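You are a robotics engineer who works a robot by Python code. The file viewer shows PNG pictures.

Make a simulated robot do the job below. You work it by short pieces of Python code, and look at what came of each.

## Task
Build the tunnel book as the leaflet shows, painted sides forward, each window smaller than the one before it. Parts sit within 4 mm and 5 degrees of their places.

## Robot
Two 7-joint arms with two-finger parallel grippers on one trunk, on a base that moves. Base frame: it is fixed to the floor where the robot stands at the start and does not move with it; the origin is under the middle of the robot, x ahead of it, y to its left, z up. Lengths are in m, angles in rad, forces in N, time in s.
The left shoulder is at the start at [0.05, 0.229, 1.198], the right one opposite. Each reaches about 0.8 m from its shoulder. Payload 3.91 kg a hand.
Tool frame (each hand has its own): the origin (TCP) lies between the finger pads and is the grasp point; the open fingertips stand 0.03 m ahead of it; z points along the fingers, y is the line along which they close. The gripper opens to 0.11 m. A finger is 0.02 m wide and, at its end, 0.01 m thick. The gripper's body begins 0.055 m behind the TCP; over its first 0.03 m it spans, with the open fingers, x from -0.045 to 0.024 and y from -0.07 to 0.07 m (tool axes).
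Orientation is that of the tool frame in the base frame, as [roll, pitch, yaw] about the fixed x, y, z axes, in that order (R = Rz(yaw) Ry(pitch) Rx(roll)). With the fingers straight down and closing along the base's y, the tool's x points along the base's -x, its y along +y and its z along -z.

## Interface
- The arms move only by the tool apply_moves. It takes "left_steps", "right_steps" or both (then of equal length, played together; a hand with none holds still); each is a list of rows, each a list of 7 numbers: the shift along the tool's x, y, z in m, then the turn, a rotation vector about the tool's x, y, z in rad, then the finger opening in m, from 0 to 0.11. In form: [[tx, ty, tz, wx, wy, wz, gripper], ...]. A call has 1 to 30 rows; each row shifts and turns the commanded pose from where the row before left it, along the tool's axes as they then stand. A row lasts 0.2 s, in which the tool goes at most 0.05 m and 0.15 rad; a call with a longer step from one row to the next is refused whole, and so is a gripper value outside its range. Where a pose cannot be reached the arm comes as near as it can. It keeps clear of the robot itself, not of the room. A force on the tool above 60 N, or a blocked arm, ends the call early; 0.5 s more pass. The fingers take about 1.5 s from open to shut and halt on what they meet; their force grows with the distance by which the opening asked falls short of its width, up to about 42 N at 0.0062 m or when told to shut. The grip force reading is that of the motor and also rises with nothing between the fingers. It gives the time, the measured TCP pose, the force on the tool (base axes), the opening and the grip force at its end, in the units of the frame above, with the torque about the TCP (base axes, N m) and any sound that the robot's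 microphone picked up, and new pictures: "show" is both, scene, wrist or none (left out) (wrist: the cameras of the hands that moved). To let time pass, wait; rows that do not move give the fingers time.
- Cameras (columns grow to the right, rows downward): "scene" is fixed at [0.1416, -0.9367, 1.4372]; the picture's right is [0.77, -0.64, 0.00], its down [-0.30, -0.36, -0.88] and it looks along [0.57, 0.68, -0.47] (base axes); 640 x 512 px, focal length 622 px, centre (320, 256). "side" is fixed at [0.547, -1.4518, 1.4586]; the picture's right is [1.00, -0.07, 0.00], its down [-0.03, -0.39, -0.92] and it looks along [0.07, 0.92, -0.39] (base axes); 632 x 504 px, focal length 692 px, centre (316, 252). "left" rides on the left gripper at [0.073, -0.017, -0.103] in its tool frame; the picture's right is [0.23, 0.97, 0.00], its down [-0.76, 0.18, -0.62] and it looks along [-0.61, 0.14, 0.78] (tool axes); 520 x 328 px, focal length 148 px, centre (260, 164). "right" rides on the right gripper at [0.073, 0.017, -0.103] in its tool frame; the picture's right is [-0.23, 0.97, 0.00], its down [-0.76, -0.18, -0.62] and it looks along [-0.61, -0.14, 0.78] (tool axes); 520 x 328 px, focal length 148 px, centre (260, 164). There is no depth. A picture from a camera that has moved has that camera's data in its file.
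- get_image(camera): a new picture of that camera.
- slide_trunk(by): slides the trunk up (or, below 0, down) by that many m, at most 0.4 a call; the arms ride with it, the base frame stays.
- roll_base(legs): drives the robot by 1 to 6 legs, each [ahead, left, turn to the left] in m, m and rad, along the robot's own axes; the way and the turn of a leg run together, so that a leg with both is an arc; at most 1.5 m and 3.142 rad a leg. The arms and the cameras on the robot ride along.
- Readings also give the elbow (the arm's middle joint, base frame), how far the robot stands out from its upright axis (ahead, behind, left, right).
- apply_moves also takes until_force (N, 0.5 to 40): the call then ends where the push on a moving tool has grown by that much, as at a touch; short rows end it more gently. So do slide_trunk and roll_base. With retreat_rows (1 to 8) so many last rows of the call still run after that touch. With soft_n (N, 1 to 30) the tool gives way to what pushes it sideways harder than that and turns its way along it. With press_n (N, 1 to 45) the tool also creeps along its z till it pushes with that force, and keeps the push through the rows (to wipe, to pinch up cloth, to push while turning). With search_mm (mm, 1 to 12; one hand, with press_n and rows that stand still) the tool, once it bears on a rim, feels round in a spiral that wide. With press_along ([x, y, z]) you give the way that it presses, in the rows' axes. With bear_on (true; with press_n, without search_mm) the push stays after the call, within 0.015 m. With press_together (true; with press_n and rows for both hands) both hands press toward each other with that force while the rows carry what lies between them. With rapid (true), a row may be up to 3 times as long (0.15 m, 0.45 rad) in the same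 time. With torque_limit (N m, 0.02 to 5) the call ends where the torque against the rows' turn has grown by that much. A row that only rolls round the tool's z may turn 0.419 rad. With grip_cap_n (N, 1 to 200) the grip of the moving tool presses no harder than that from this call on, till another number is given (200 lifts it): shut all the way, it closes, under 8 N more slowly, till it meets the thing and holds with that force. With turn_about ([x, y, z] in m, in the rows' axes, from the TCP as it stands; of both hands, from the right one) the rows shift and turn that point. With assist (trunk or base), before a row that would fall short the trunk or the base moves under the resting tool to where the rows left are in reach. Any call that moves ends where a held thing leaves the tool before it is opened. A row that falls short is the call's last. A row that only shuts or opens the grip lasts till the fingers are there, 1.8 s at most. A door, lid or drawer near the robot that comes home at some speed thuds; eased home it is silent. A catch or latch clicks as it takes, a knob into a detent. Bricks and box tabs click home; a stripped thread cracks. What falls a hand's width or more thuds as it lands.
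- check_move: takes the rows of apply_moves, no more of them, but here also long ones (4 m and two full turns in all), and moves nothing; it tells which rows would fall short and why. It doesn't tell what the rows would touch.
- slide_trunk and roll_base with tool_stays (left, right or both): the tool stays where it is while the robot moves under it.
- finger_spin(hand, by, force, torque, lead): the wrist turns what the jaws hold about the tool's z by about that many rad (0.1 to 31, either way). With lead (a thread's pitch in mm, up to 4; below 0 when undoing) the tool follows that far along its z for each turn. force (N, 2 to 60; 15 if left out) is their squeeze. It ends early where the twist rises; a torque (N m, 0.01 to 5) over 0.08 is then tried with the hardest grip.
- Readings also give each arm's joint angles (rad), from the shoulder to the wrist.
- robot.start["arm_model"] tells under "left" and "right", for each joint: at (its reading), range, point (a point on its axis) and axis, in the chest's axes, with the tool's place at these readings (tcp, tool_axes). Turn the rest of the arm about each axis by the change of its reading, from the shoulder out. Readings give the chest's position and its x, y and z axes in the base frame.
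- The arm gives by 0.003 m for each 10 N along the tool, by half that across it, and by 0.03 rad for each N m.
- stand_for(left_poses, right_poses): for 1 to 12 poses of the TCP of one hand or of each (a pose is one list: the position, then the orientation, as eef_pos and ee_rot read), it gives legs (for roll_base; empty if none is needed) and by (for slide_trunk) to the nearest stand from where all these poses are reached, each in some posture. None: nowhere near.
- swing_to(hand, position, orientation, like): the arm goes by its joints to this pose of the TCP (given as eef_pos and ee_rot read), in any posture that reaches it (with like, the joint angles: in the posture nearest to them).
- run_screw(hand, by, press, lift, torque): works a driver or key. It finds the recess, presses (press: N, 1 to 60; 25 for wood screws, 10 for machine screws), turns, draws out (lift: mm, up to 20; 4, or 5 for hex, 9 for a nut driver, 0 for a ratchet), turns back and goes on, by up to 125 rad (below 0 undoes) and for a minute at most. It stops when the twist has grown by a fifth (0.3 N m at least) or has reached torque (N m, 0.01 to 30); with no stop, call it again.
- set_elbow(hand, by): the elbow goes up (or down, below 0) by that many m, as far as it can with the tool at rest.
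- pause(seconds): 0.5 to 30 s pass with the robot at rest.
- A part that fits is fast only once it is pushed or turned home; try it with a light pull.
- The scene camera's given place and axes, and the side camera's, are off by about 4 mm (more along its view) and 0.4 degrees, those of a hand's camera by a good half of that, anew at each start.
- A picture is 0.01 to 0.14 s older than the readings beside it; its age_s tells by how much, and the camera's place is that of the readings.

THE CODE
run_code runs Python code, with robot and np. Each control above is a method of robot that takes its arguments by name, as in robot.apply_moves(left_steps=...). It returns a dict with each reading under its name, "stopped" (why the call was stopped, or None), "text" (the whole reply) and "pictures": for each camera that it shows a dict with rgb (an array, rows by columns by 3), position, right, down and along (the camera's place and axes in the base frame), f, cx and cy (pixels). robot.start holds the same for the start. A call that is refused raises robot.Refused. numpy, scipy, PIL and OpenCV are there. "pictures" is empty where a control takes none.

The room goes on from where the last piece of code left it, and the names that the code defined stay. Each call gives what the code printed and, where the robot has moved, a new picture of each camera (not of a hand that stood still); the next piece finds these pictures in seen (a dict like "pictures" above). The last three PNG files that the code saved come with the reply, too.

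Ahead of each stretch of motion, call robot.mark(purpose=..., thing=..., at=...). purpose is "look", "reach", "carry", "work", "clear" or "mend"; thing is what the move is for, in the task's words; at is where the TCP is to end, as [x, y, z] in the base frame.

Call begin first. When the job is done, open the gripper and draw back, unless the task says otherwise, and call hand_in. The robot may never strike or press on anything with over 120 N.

Request:
begin()

```text
The code runs in /workdir/runs/start0.
time_s: 0.0
left_eef_pos: [0.4634, 0.0252, 1.0757]
left_ee_rot: [3.14, 0.001, 3.141]
left_force: [-0.3, -0.8, -0.4]
left_moment: [-0.01, -0.02, 0.01]
left_grip_width: 0.1101
left_grip_force: 0.1
left_joint angles: [1.726, 0.305, -1.557, 1.543, -1.426, 1.635, -1.899]
left_elbow: [0.3468, 0.3032, 1.2425]
right_eef_pos: [0.2897, -0.3632, 1.1383]
right_ee_rot: [3.142, 0.0, 3.141]
right_force: [0.8, -0.3, 0.2]
right_moment: [0.01, -0.02, -0.01]
right_grip_width: 0.11
right_grip_force: 0.1
right_joint angles: [0.956, 1.497, -0.428, 2.232, 1.883, -2.011, 0.78]
right_elbow: [0.0868, -0.5357, 1.196]
trunk travel left (down, up): [-0.418, 0.085]
robot x, y, heading: [0.0003, 0.0003, -0.001]
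stands out: [0.508, 0.295, 0.36, 0.602]
chest position: [0.0006, 0.0012, 1.1972]
chest axes: [[1.0, 0.0, 0.0], [0.0, 1.0, 0.0], [0.0, 0.0, 1.0]]
at 0 s; pictures: scene, right, left, side
```

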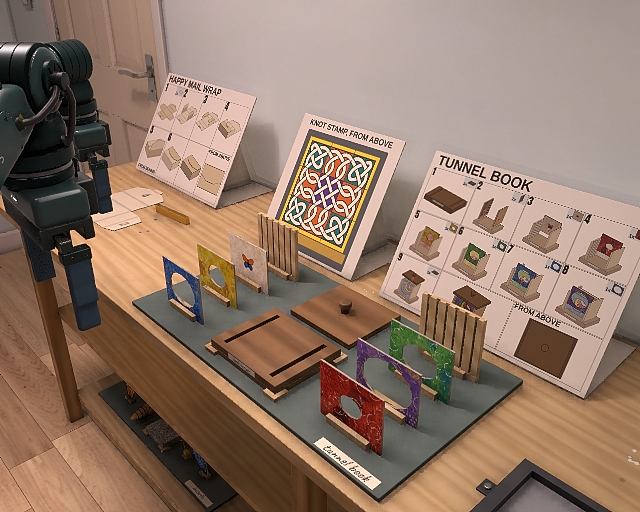

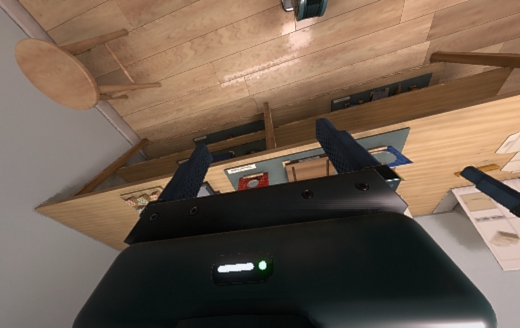

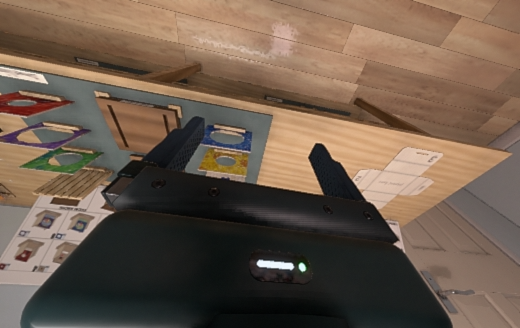

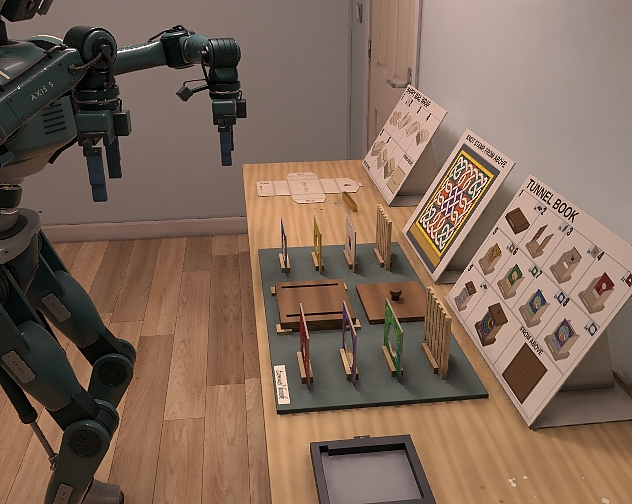

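```python
from PIL import Image
import numpy as np
print(robot.start.keys())
P=robot.start['pictures']
for k,v in P.items():
    print(k,{a:(b if a!='rgb' else b.shape) for a,b in v.items()})
def crop(img,box,s,name):
    im=Image.fromarray(img).crop(box); im=im.resize((im.width*s,im.height*s),Image.BICUBIC); im.save(name)
crop(P['scene']['rgb'],(370,140,640,400),5,'a.png')
crop(P['scene']['rgb'],(130,200,530,512),4,'b.png')
crop(P['side']['rgb'],(250,190,510,420),5,'c.png')
print(robot.start['arm_model'])
```

```text
dict_keys(['stopped', 'text', 'time_s', 'left_eef_pos', 'left_ee_rot', 'left_force', 'left_moment', 'left_grip_width', 'left_grip_force', 'left_joint angles', 'left_elbow', 'right_eef_pos', 'right_ee_rot', 'right_force', 'right_moment', 'right_grip_width', 'right_grip_force', 'right_joint angles', 'right_elbow', 'trunk travel left (down, up)', 'robot x, y, heading', 'stands out', 'chest position', 'chest axes', 'pictures', 'arm_model'])
scene {'position': array([ 0.1416, -0.9367,  1.4372]), 'right': array([ 0.7685, -0.6398,  0.    ]), 'down': array([-0.2999, -0.3602, -0.8834]), 'along': array([ 0.5652,  0.6789, -0.4687]), 'f': 622.1, 'cx': 320.0, 'cy': 256.0, 'age_s': 0.071, 'rgb': (512, 640, 3)}
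right {'position': array([ 0.2185, -0.3444,  1.2408]), 'right': array([0.2271, 0.9738, 0.0011]), 'down': array([ 0.7618, -0.1784,  0.6228]), 'along': array([ 0.6067, -0.1405, -0.7824]), 'f': 148.2, 'cx': 260.0, 'cy': 164.0, 'age_s': 0.033, 'rgb': (328, 520, 3)}
left {'position': array([0.3906, 0.0088, 1.1796]), 'right': array([-0.2267,  0.974 , -0.0012]), 'down': array([0.76  , 0.1777, 0.6252]), 'along': array([ 0.6092,  0.1408, -0.7804]), 'f': 148.2, 'cx': 260.0, 'cy': 164.0, 'age_s': 0.025, 'rgb': (328, 520, 3)}
side {'position': array([ 0.547 , -1.4518,  1.4586]), 'right': array([ 0.9973, -0.0735,  0.    ]), 'down': array([-0.029 , -0.3935, -0.9189]), 'along': array([ 0.0676,  0.9164, -0.3945]), 'f': 692.4, 'cx': 316.0, 'cy': 252.0, 'age_s': 0.094, 'rgb': (504, 632, 3)}
{'left': {'at': [1.72561, 0.30473, -1.55614, 1.542, -1.42558, 1.63555, -1.89822], 'range': [[-1.15192, 2.96706], [-0.40143, 2.56563], [-2.56563, 2.56563], [0.03491, 2.51327], [-2.86234, 2.86234], [-2.00713, 2.00713], [-3.00197, 3.00197]], 'point': [[0.05, 0.1646, 0.0], [0.05, 0.229, 0.0], [0.1377, 0.2569, 0.0137], [0.3481, 0.3029, 0.0468], [0.3976, 0.2188, 0.0559], [0.4631, 0.026, 0.0692], [0.4631, 0.026, 0.0142]], 'axis': [[0.0, -1.0, 0.0], [-0.1541, 0.0, 0.988], [-0.9425, -0.3001, -0.147], [0.1585, -0.014, -0.9873], [-0.3211, 0.9448, -0.065], [0.9468, 0.3219, 0.0008], [-0.0008, -0.0001, 1.0]], 'slides': [False, False, False, False, False, False, False], 'tcp': [0.4632, 0.0261, -0.1208], 'tool_axes': [[-1.0, -0.0002, -0.0008], [-0.0002, 1.0, 0.0001], [0.0008, 0.0001, -1.0]]}, 'right': {'at': [0.95714, 1.49767, -0.42708, 2.23175, 1.88286, -2.0101, 0.77964], 'range': [[-1.15192, 2.96706], [-0.40143, 2.56563], [-2.56563, 2.56563], [0.03491, 2.51327], [-2.86234, 2.86234], [-2.00713, 2.00713], [-3.00197, 3.00197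]], 'point': [[0.05, -0.1646, 0.0], [0.05, -0.229, 0.0], [0.0556, -0.3218, -0.0039], [0.0857, -0.5376, -0.0029], [0.159, -0.4919, 0.0435], [0.2904, -0.3621, 0.1303], [0.2904, -0.3621, 0.0753]], 'axis': [[0.0, -1.0, 0.0], [-0.5758, 0.0, -0.8176], [0.0597, -0.9973, -0.042], [-0.5037, -0.0664, 0.8613], [0.6436, 0.6362, 0.4255], [0.703, -0.7112, -0.0002], [0.0, 0.0003, -1.0]], 'slides': [False, False, False, False, False, False, False], 'tcp': [0.2904, -0.362, -0.0597], 'tool_axes': [[-1.0, 0.0, 0.0], [0.0, 1.0, 0.0003], [0.0, 0.0003, -1.0]]}}
at 0 s; pictures: a.png, b.png, c.png
```

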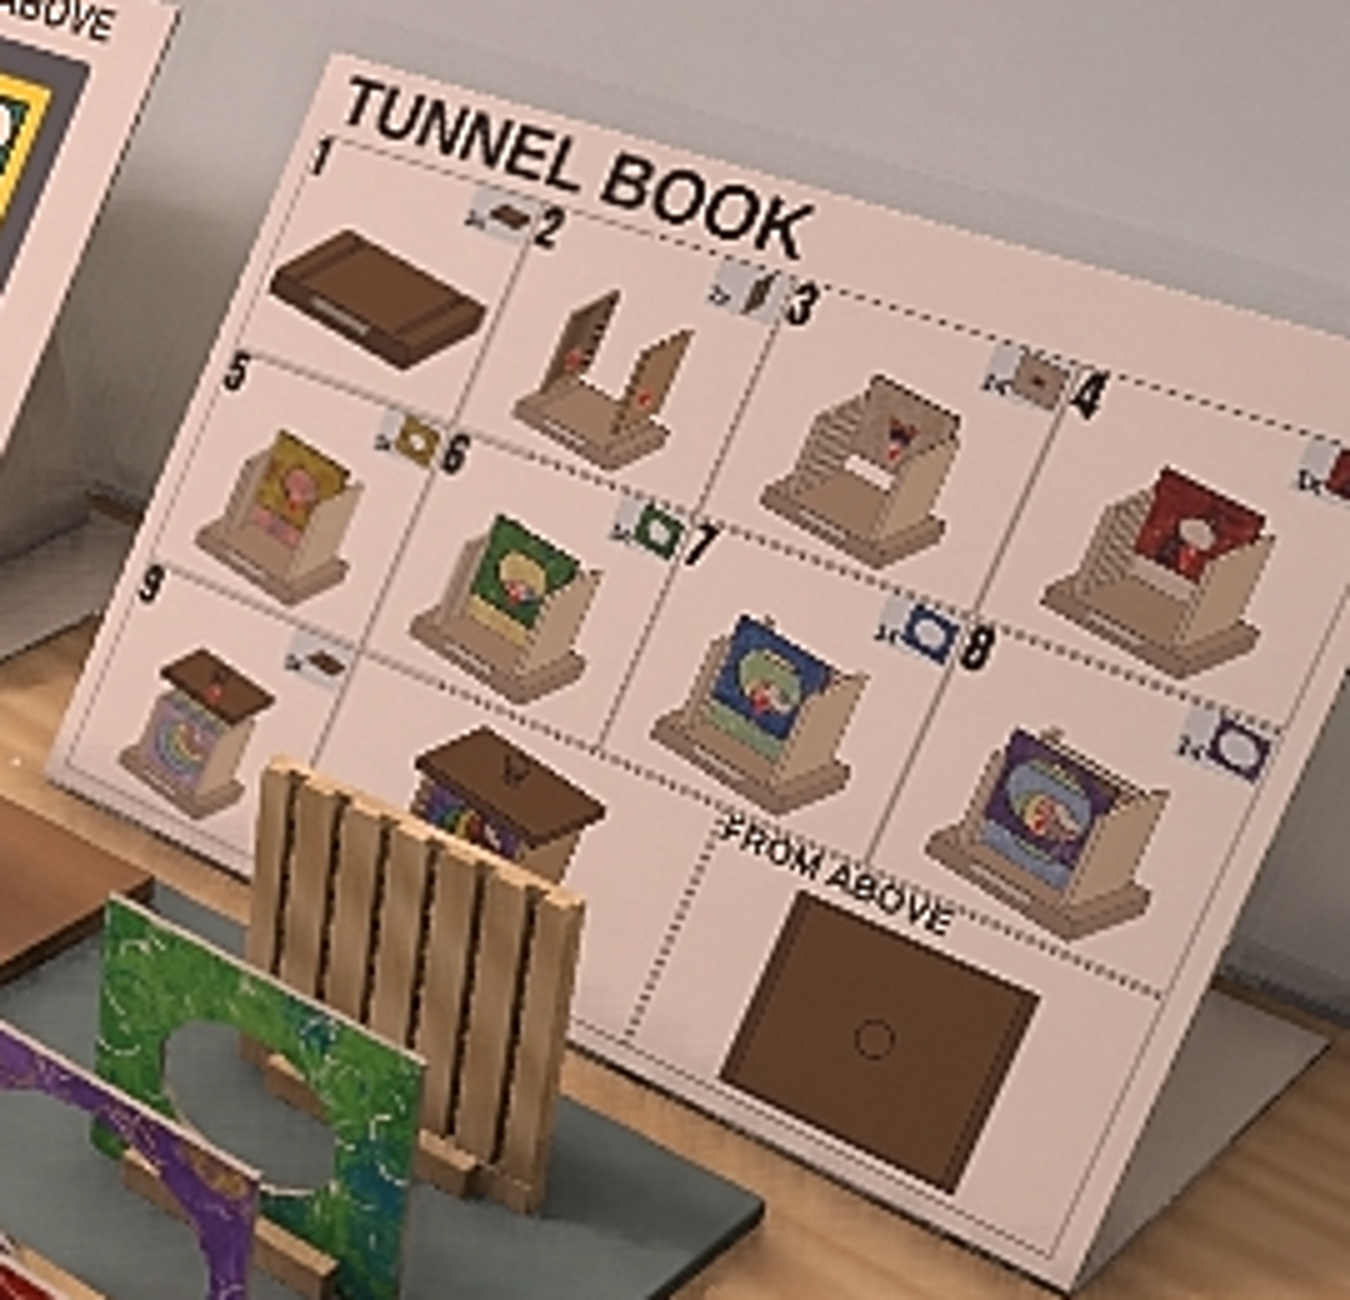

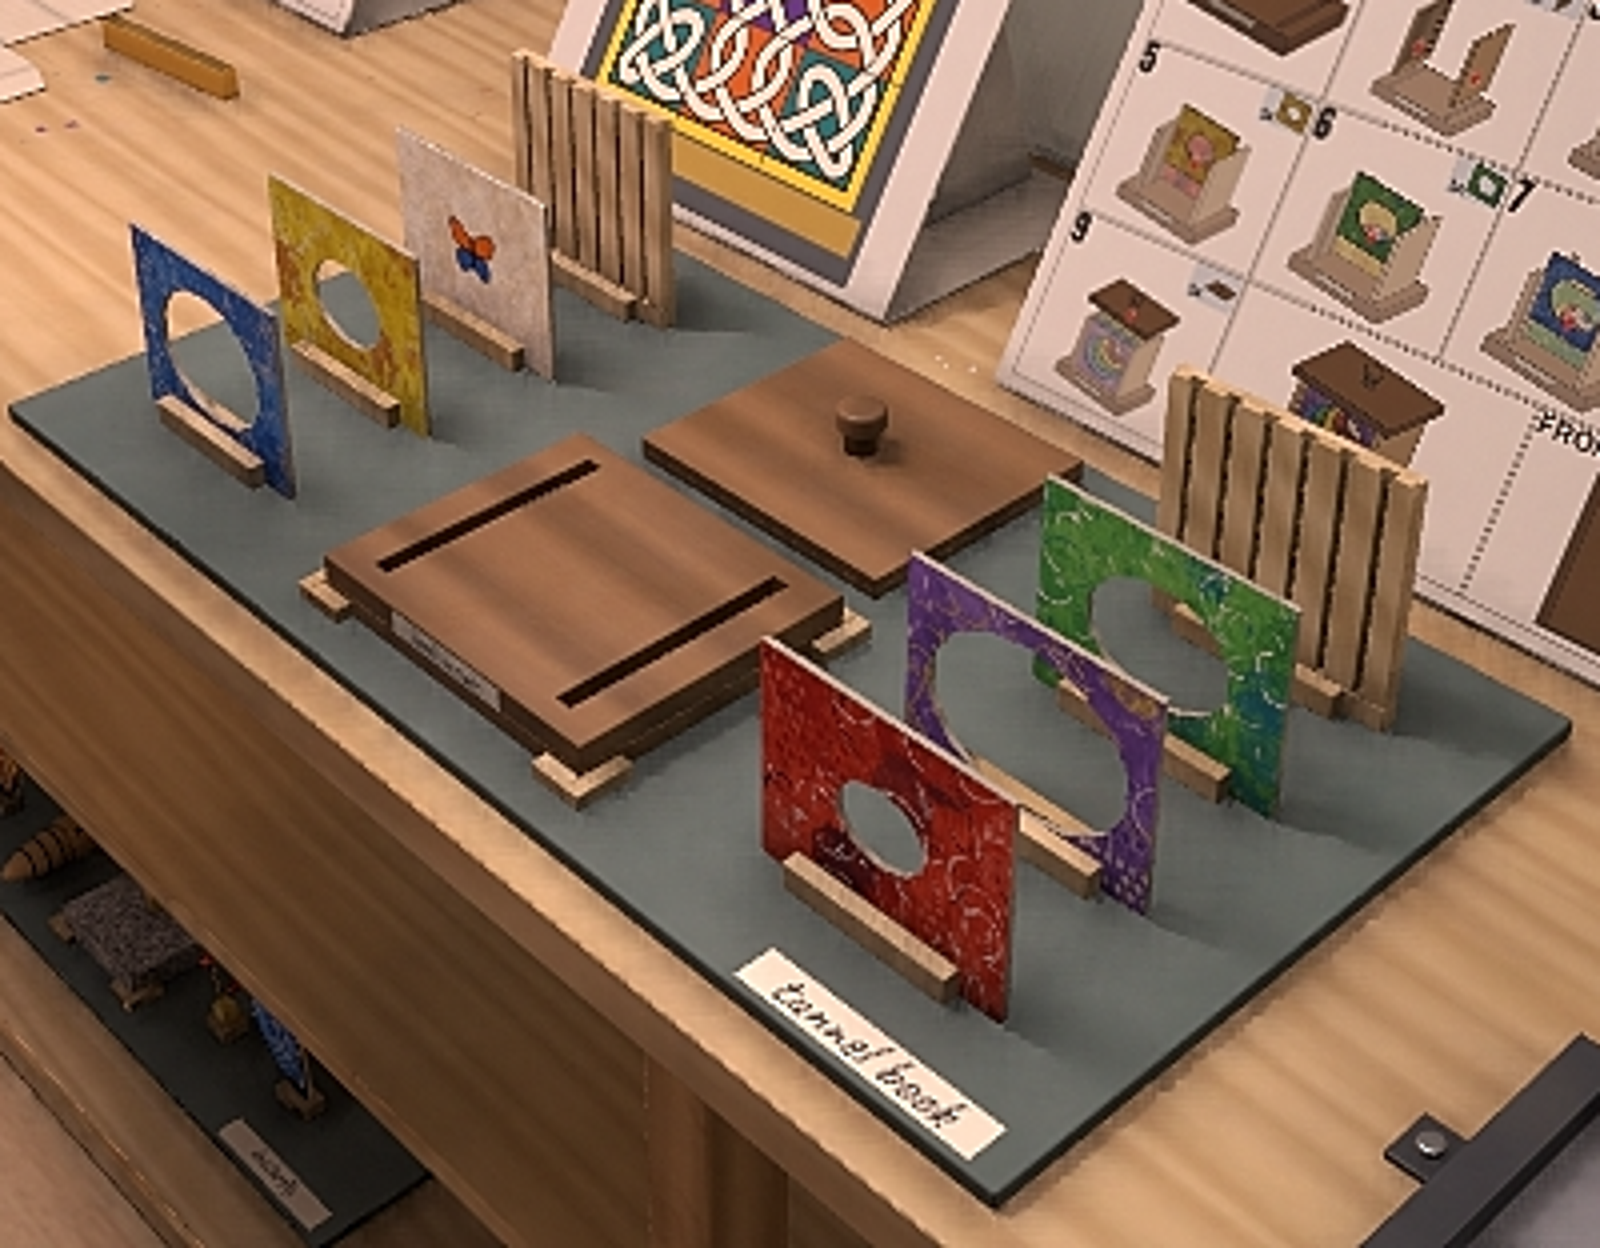

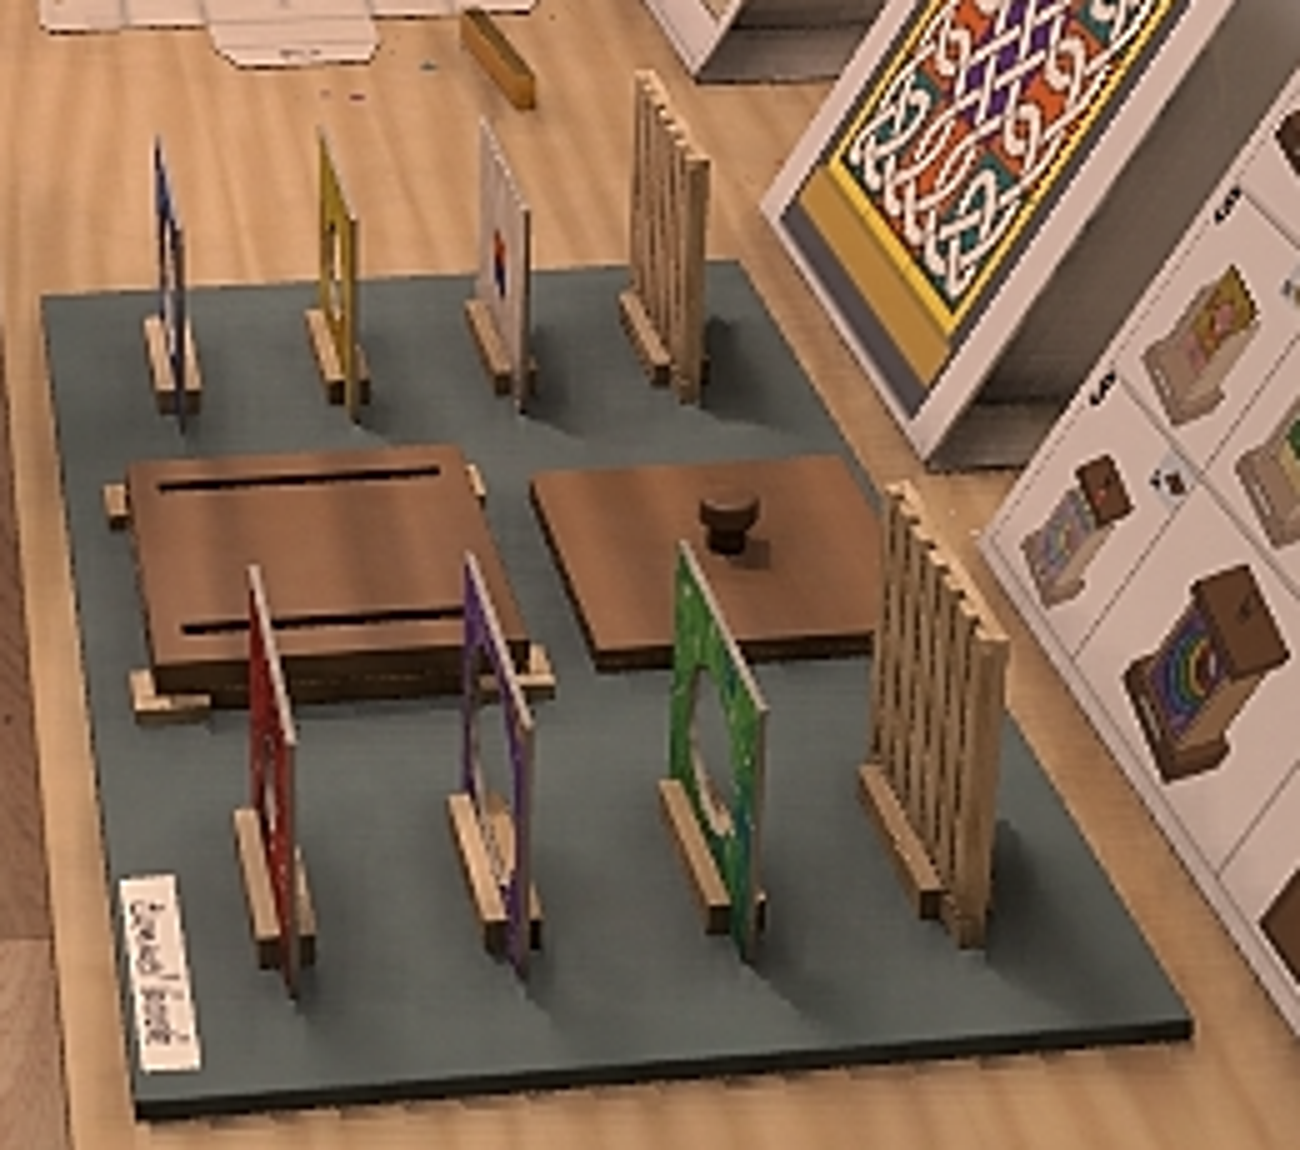

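```python
import cv2, time
def avg(cam,n=8):
    ims=[]
    for i in range(n):
        r=robot.get_image(camera=cam)
        p=r['pictures'][cam] if 'pictures' in r else r
        ims.append(p['rgb'].astype(float))
    p=dict(p); p['rgb']=np.mean(ims,0).round().astype(np.uint8); p['std']=np.std(ims,0).mean()
    return p
S0=avg('scene',12); D0=avg('side',12)
print(S0['std'],D0['std'])
def cropg(img,box,s,name,grid=10,gain=1.0,pts=None):
    from PIL import ImageDraw
    a=np.clip(img.astype(float)*gain,0,255).astype(np.uint8)
    im=Image.fromarray(a).crop(box); im=im.resize((im.width*s,im.height*s),Image.LANCZOS)
    d=ImageDraw.Draw(im)
    if grid:
        for x in range(box[0],box[2]):
            if x%grid==0:
                X=(x-box[0]+0.5)*s; d.line([(X,0),(X,8)],fill=(255,255,0)); d.text((X+2,8),str(x),fill=(255,255,0))
        for y in range(box[1],box[3]):
            if y%grid==0:
                Y=(y-box[1]+0.5)*s; d.line([(0,Y),(8,Y)],fill=(255,255,0)); d.text((10,Y-5),str(y),fill=(255,255,0))
    if pts is not None:
        for (x,y) in pts:
            X=(x-box[0]+0.5)*s;Y=(y-box[1]+0.5)*s
            d.ellipse([X-2,Y-2,X+2,Y+2],outline=(0,255,255))
    im.save(name)
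cropg(S0['rgb'],(410,165,530,260),12,'a.png',gain=1.2)
cropg(S0['rgb'],(520,190,640,330),10,'b.png',gain=1.2)
cropg(S0['rgb'],(410,280,500,390),12,'c.png',gain=1.2)
```

```text
0.759437543732319 0.713441302818783
at 0 s; pictures: a.png, b.png, c.png
```

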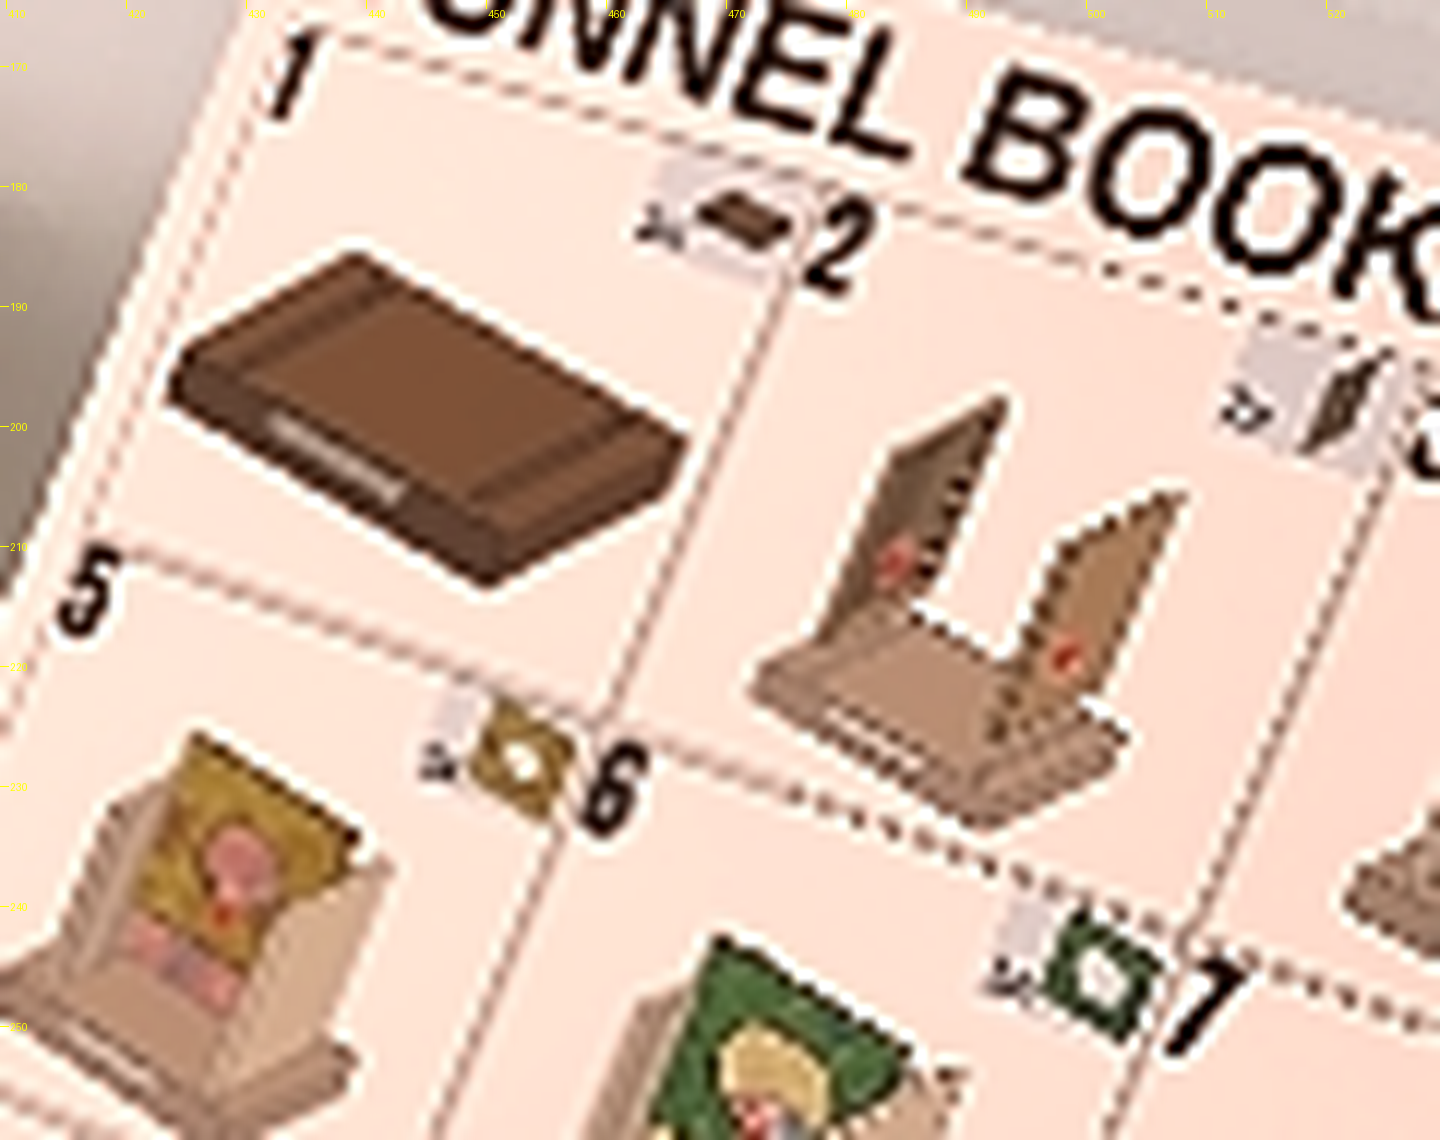

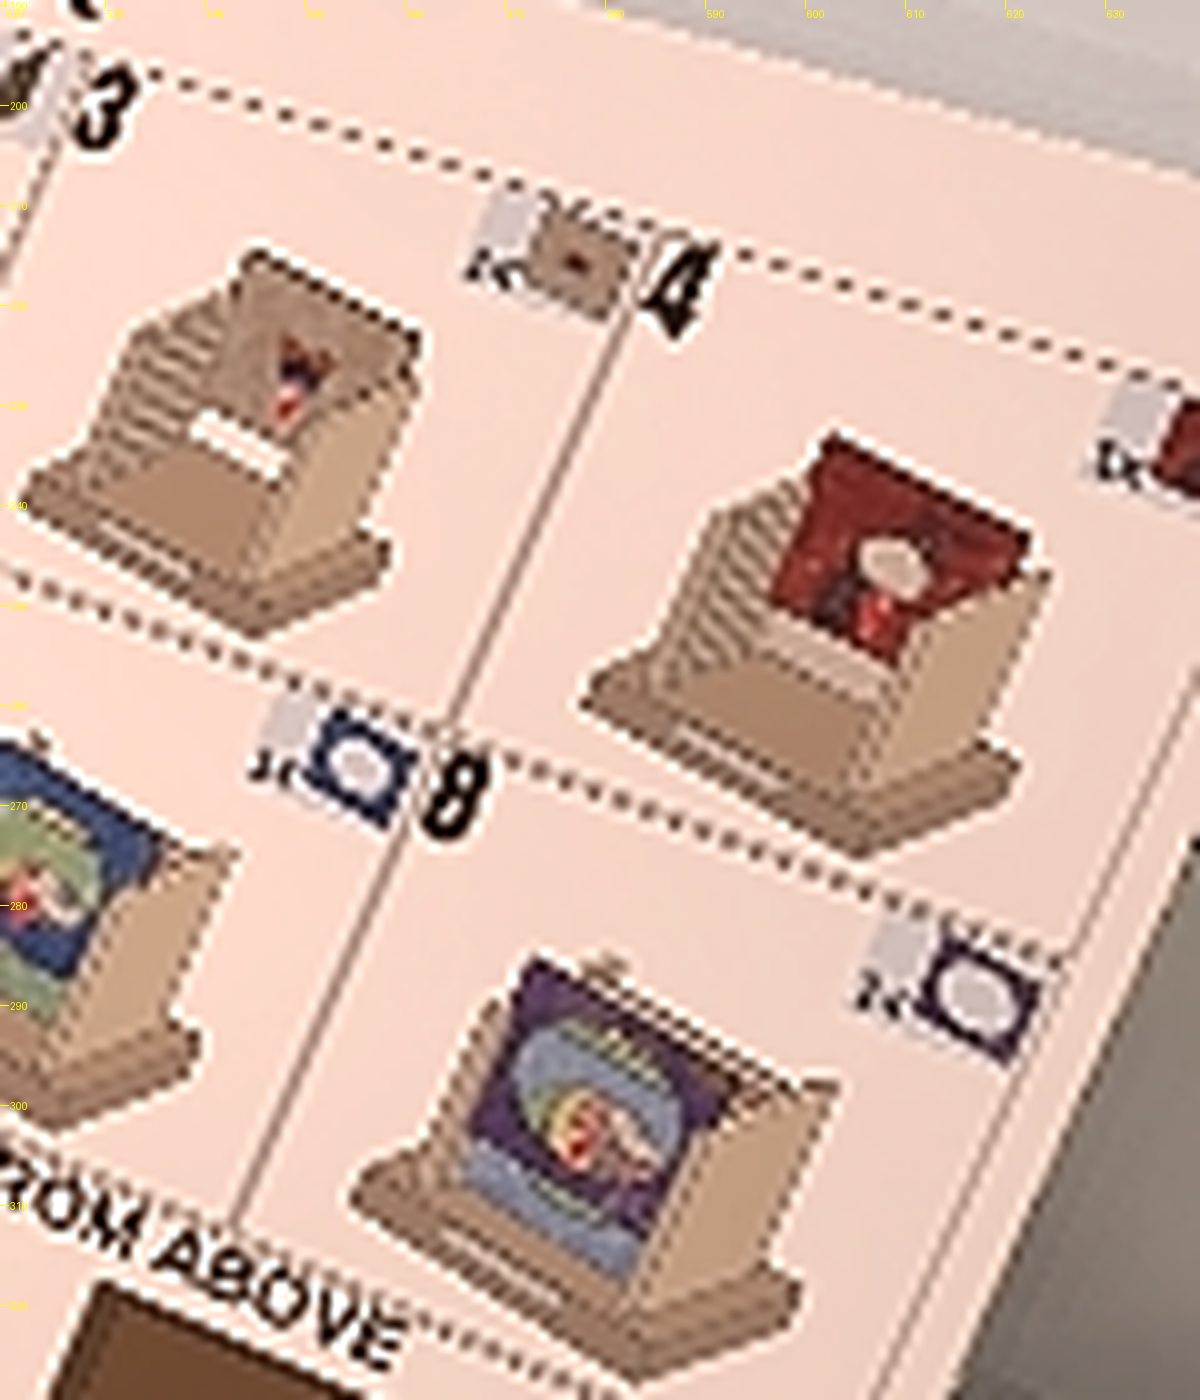

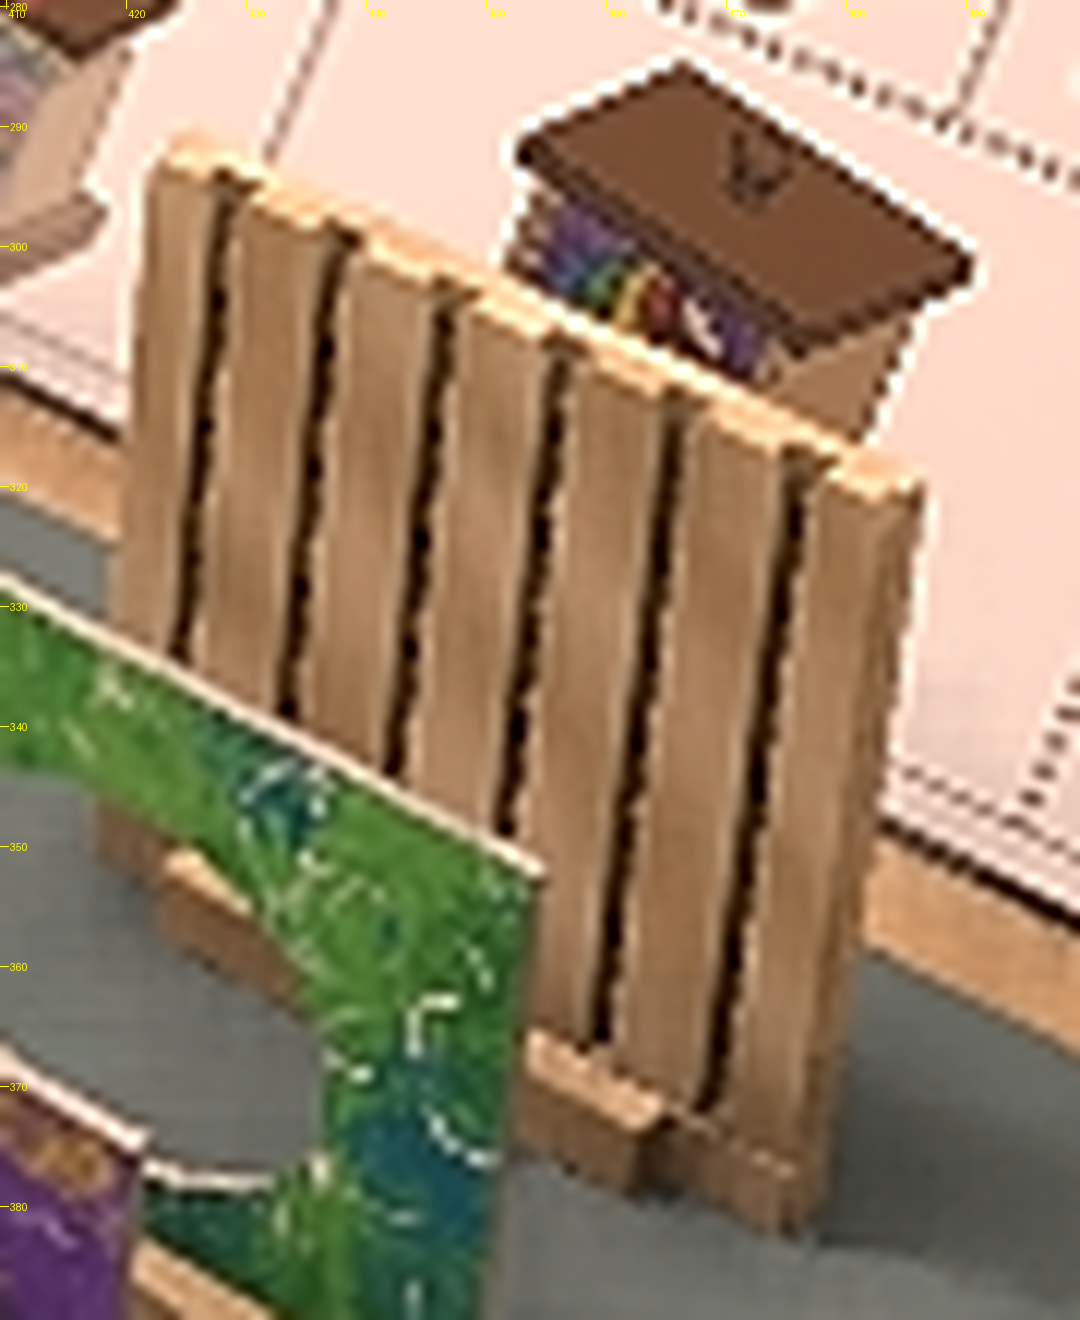

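```python
cropg(S0['rgb'],(200,300,355,405),10,'a.png',gain=1.3)
cropg(D0['rgb'],(265,270,420,340),10,'b.png',gain=1.3)
cropg(S0['rgb'],(285,275,410,355),12,'c.png',gain=1.3)
```

```text
at 0 s; pictures: a.png, b.png, c.png
```

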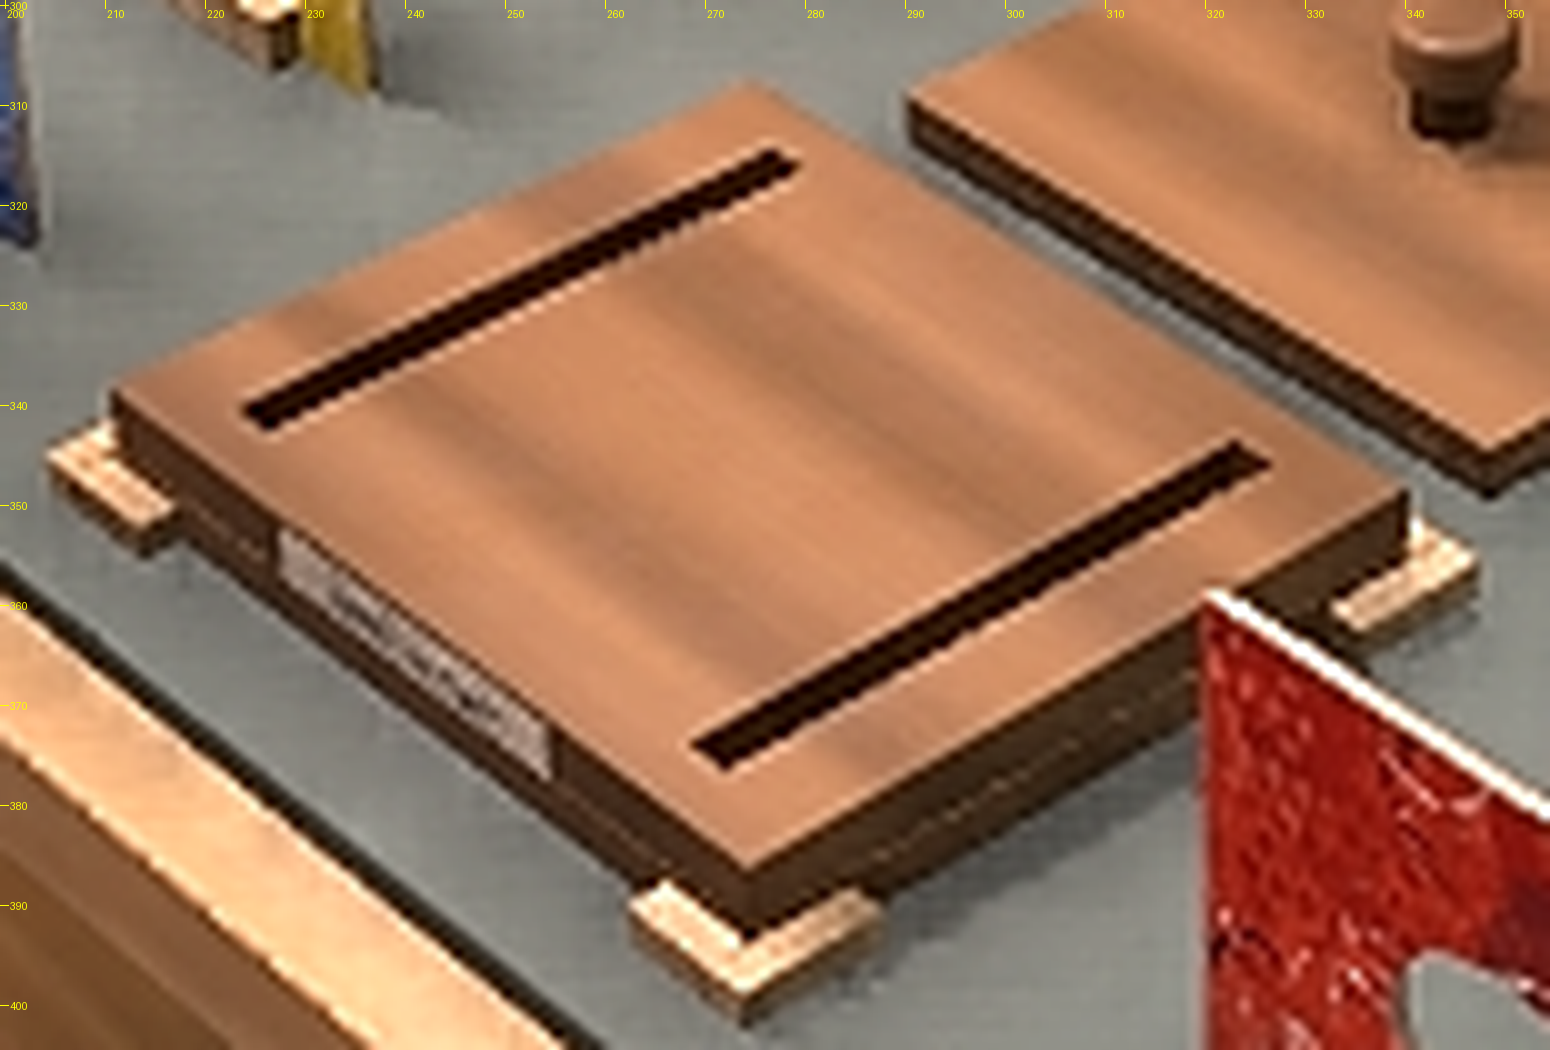

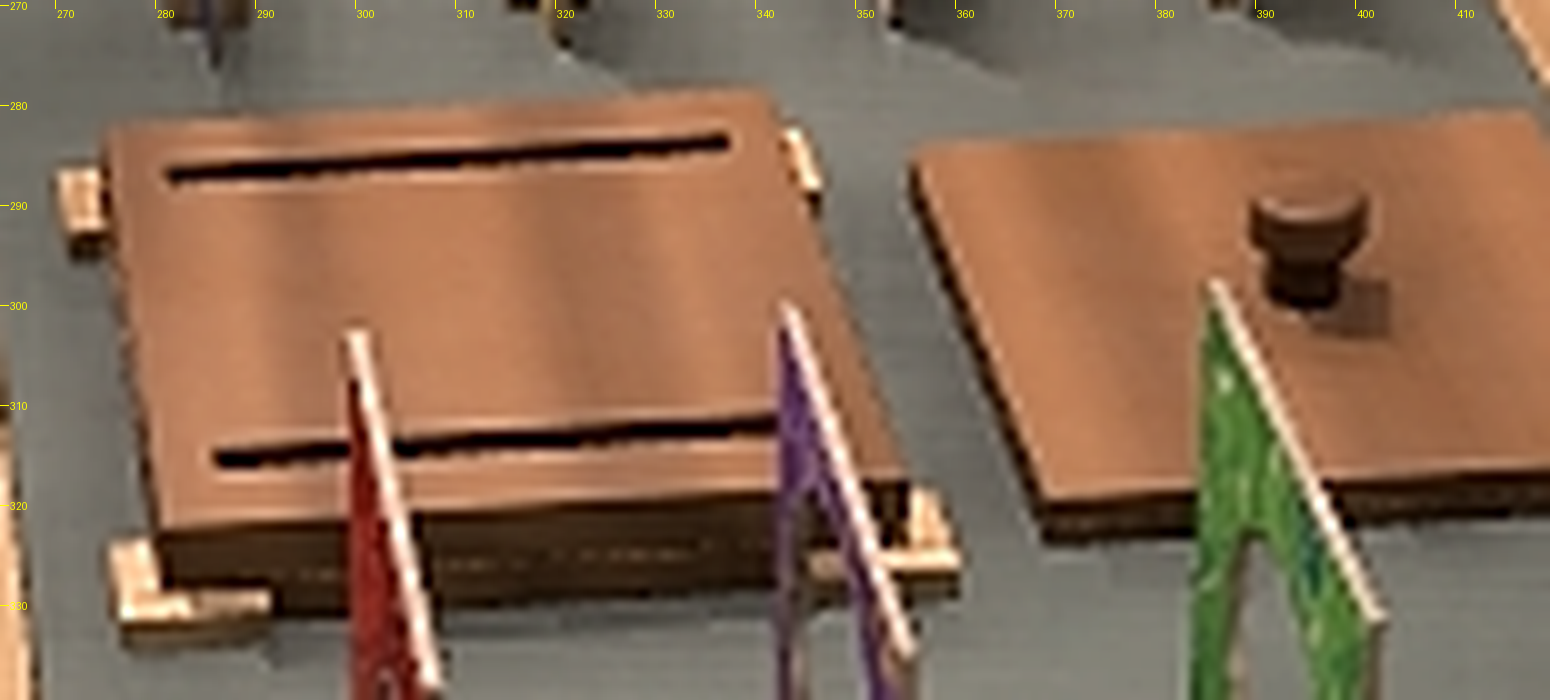

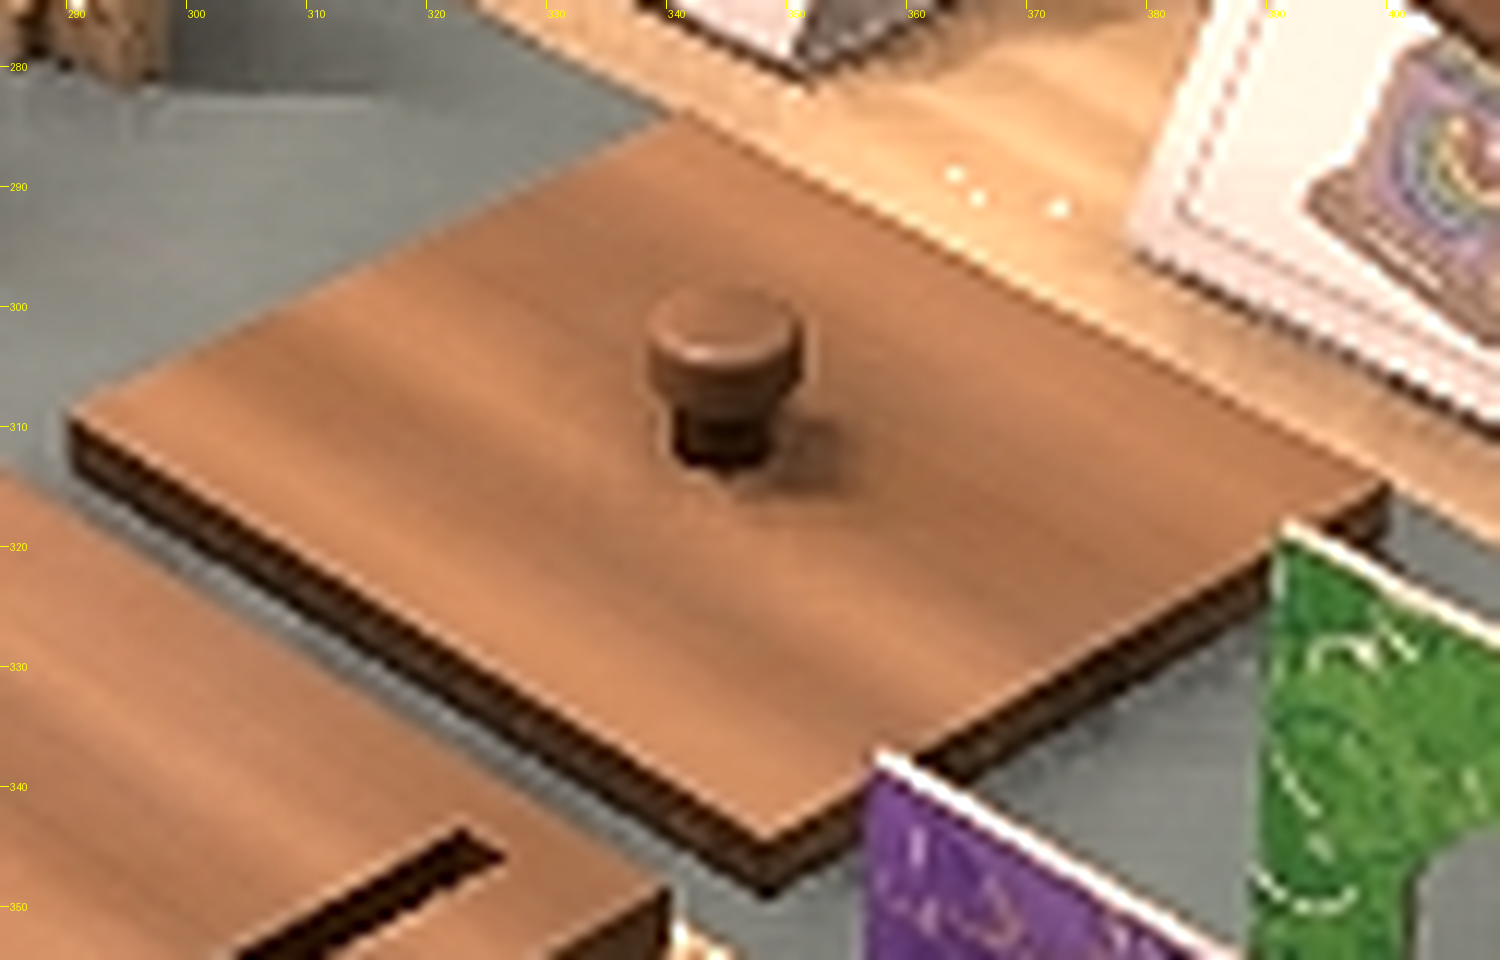

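```python
def ray(c,u,v):
    d=c['along']+c['right']*(u-c['cx'])/c['f']+c['down']*(v-c['cy'])/c['f']
    return np.array(c['position']),d/np.linalg.norm(d)
def proj(c,p):
    d=np.asarray(p)-c['position']; z=d@c['along']
    return np.stack([c['cx']+c['f']*(d@c['right'])/z,c['cy']+c['f']*(d@c['down'])/z],-1)
def tri(obs):
    A=np.zeros((3,3));b=np.zeros(3)
    for c,(u,v) in obs:
        o,d=ray(c,u,v);M=np.eye(3)-np.outer(d,d);A+=M;b+=M@o
    p=np.linalg.solve(A,b)
    return p,[np.round(proj(c,p)-uv,2) for c,uv in obs]
def onz(c,u,v,z):
    o,d=ray(c,u,v);return o+d*(z-o[2])/d[2]
def px(box,s,X,Y): return (box[0]+X/s,box[1]+Y/s)
np.set_printoptions(precision=4,suppress=True,linewidth=160)
sa=lambda X,Y:px((200,300),10,X,Y); sb=lambda X,Y:px((265,270),10,X,Y); sc=lambda X,Y:px((285,275),12,X,Y)
C={'bFL':(sa(109,388),sb(103,128)),'bBL':(sa(750,77),sb(768,88)),'bBR':(sa(1410,487),sb(910,478)),'bFR':(sa(748,868),sb(157,532)),
'sLF':(sa(251.5,422),sb(167,177)),'sLB':(sa(789,155),sb(730,141)),'sRF':(sa(706,759),sb(213,459)),
'lFL':(sc(67,412),sb(910,148)),'lFR':(sc(767,843),sb(1042,504)),'lBL':(sc(685,112),sb(1530,110)),'knob':(sc(725,322),sb(1308,197))}
for k,(a,b) in C.items(): print(k,*tri([(S0,a),(D0,b)]))
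cropg(S0['rgb'],(155,205,305,330),10,'a.png',gain=1.2)
cropg(D0['rgb'],(270,195,400,285),12,'b.png',gain=1.3)
cropg(D0['rgb'],(285,280,460,395),9,'c.png',gain=1.3)
```

```text
bFL [ 0.555  -0.1534  0.8263] [array([ 0.57, -3.84]), array([-1.36,  2.77])]
bBL [ 0.6954 -0.1441  0.8262] [array([ 0.4 , -3.48]), array([-1.18,  2.74])]
bBR [ 0.7035 -0.3168  0.8276] [array([ 0.39, -3.55]), array([-1.3 ,  2.77])]
bFR [ 0.5621 -0.3262  0.828 ] [array([ 0.47, -3.33]), array([-1.25,  2.34])]
sLF [ 0.5677 -0.178   0.8268] [array([ 0.54, -3.75]), array([-1.33,  2.71])]
sLB [ 0.6845 -0.1708  0.8273] [array([ 0.41, -3.52]), array([-1.21,  2.75])]
sRF [ 0.573  -0.3004  0.8281] [array([ 0.53, -3.75]), array([-1.4 ,  2.67])]
lFL [ 0.7246 -0.1523  0.815 ] [array([ 0.4 , -3.54]), array([-1.22,  2.83])]
lFR [ 0.7305 -0.3067  0.8157] [array([ 0.34, -3.22]), array([-1.18,  2.56])]
lBL [ 0.8582 -0.1454  0.8154] [array([ 0.34, -3.45]), array([-1.17,  2.96])]
knob [ 0.7954 -0.2247  0.8372] [array([ 0.32, -3.3 ]), array([-1.13,  2.74])]
at 0 s; pictures: a.png, b.png, c.png
```

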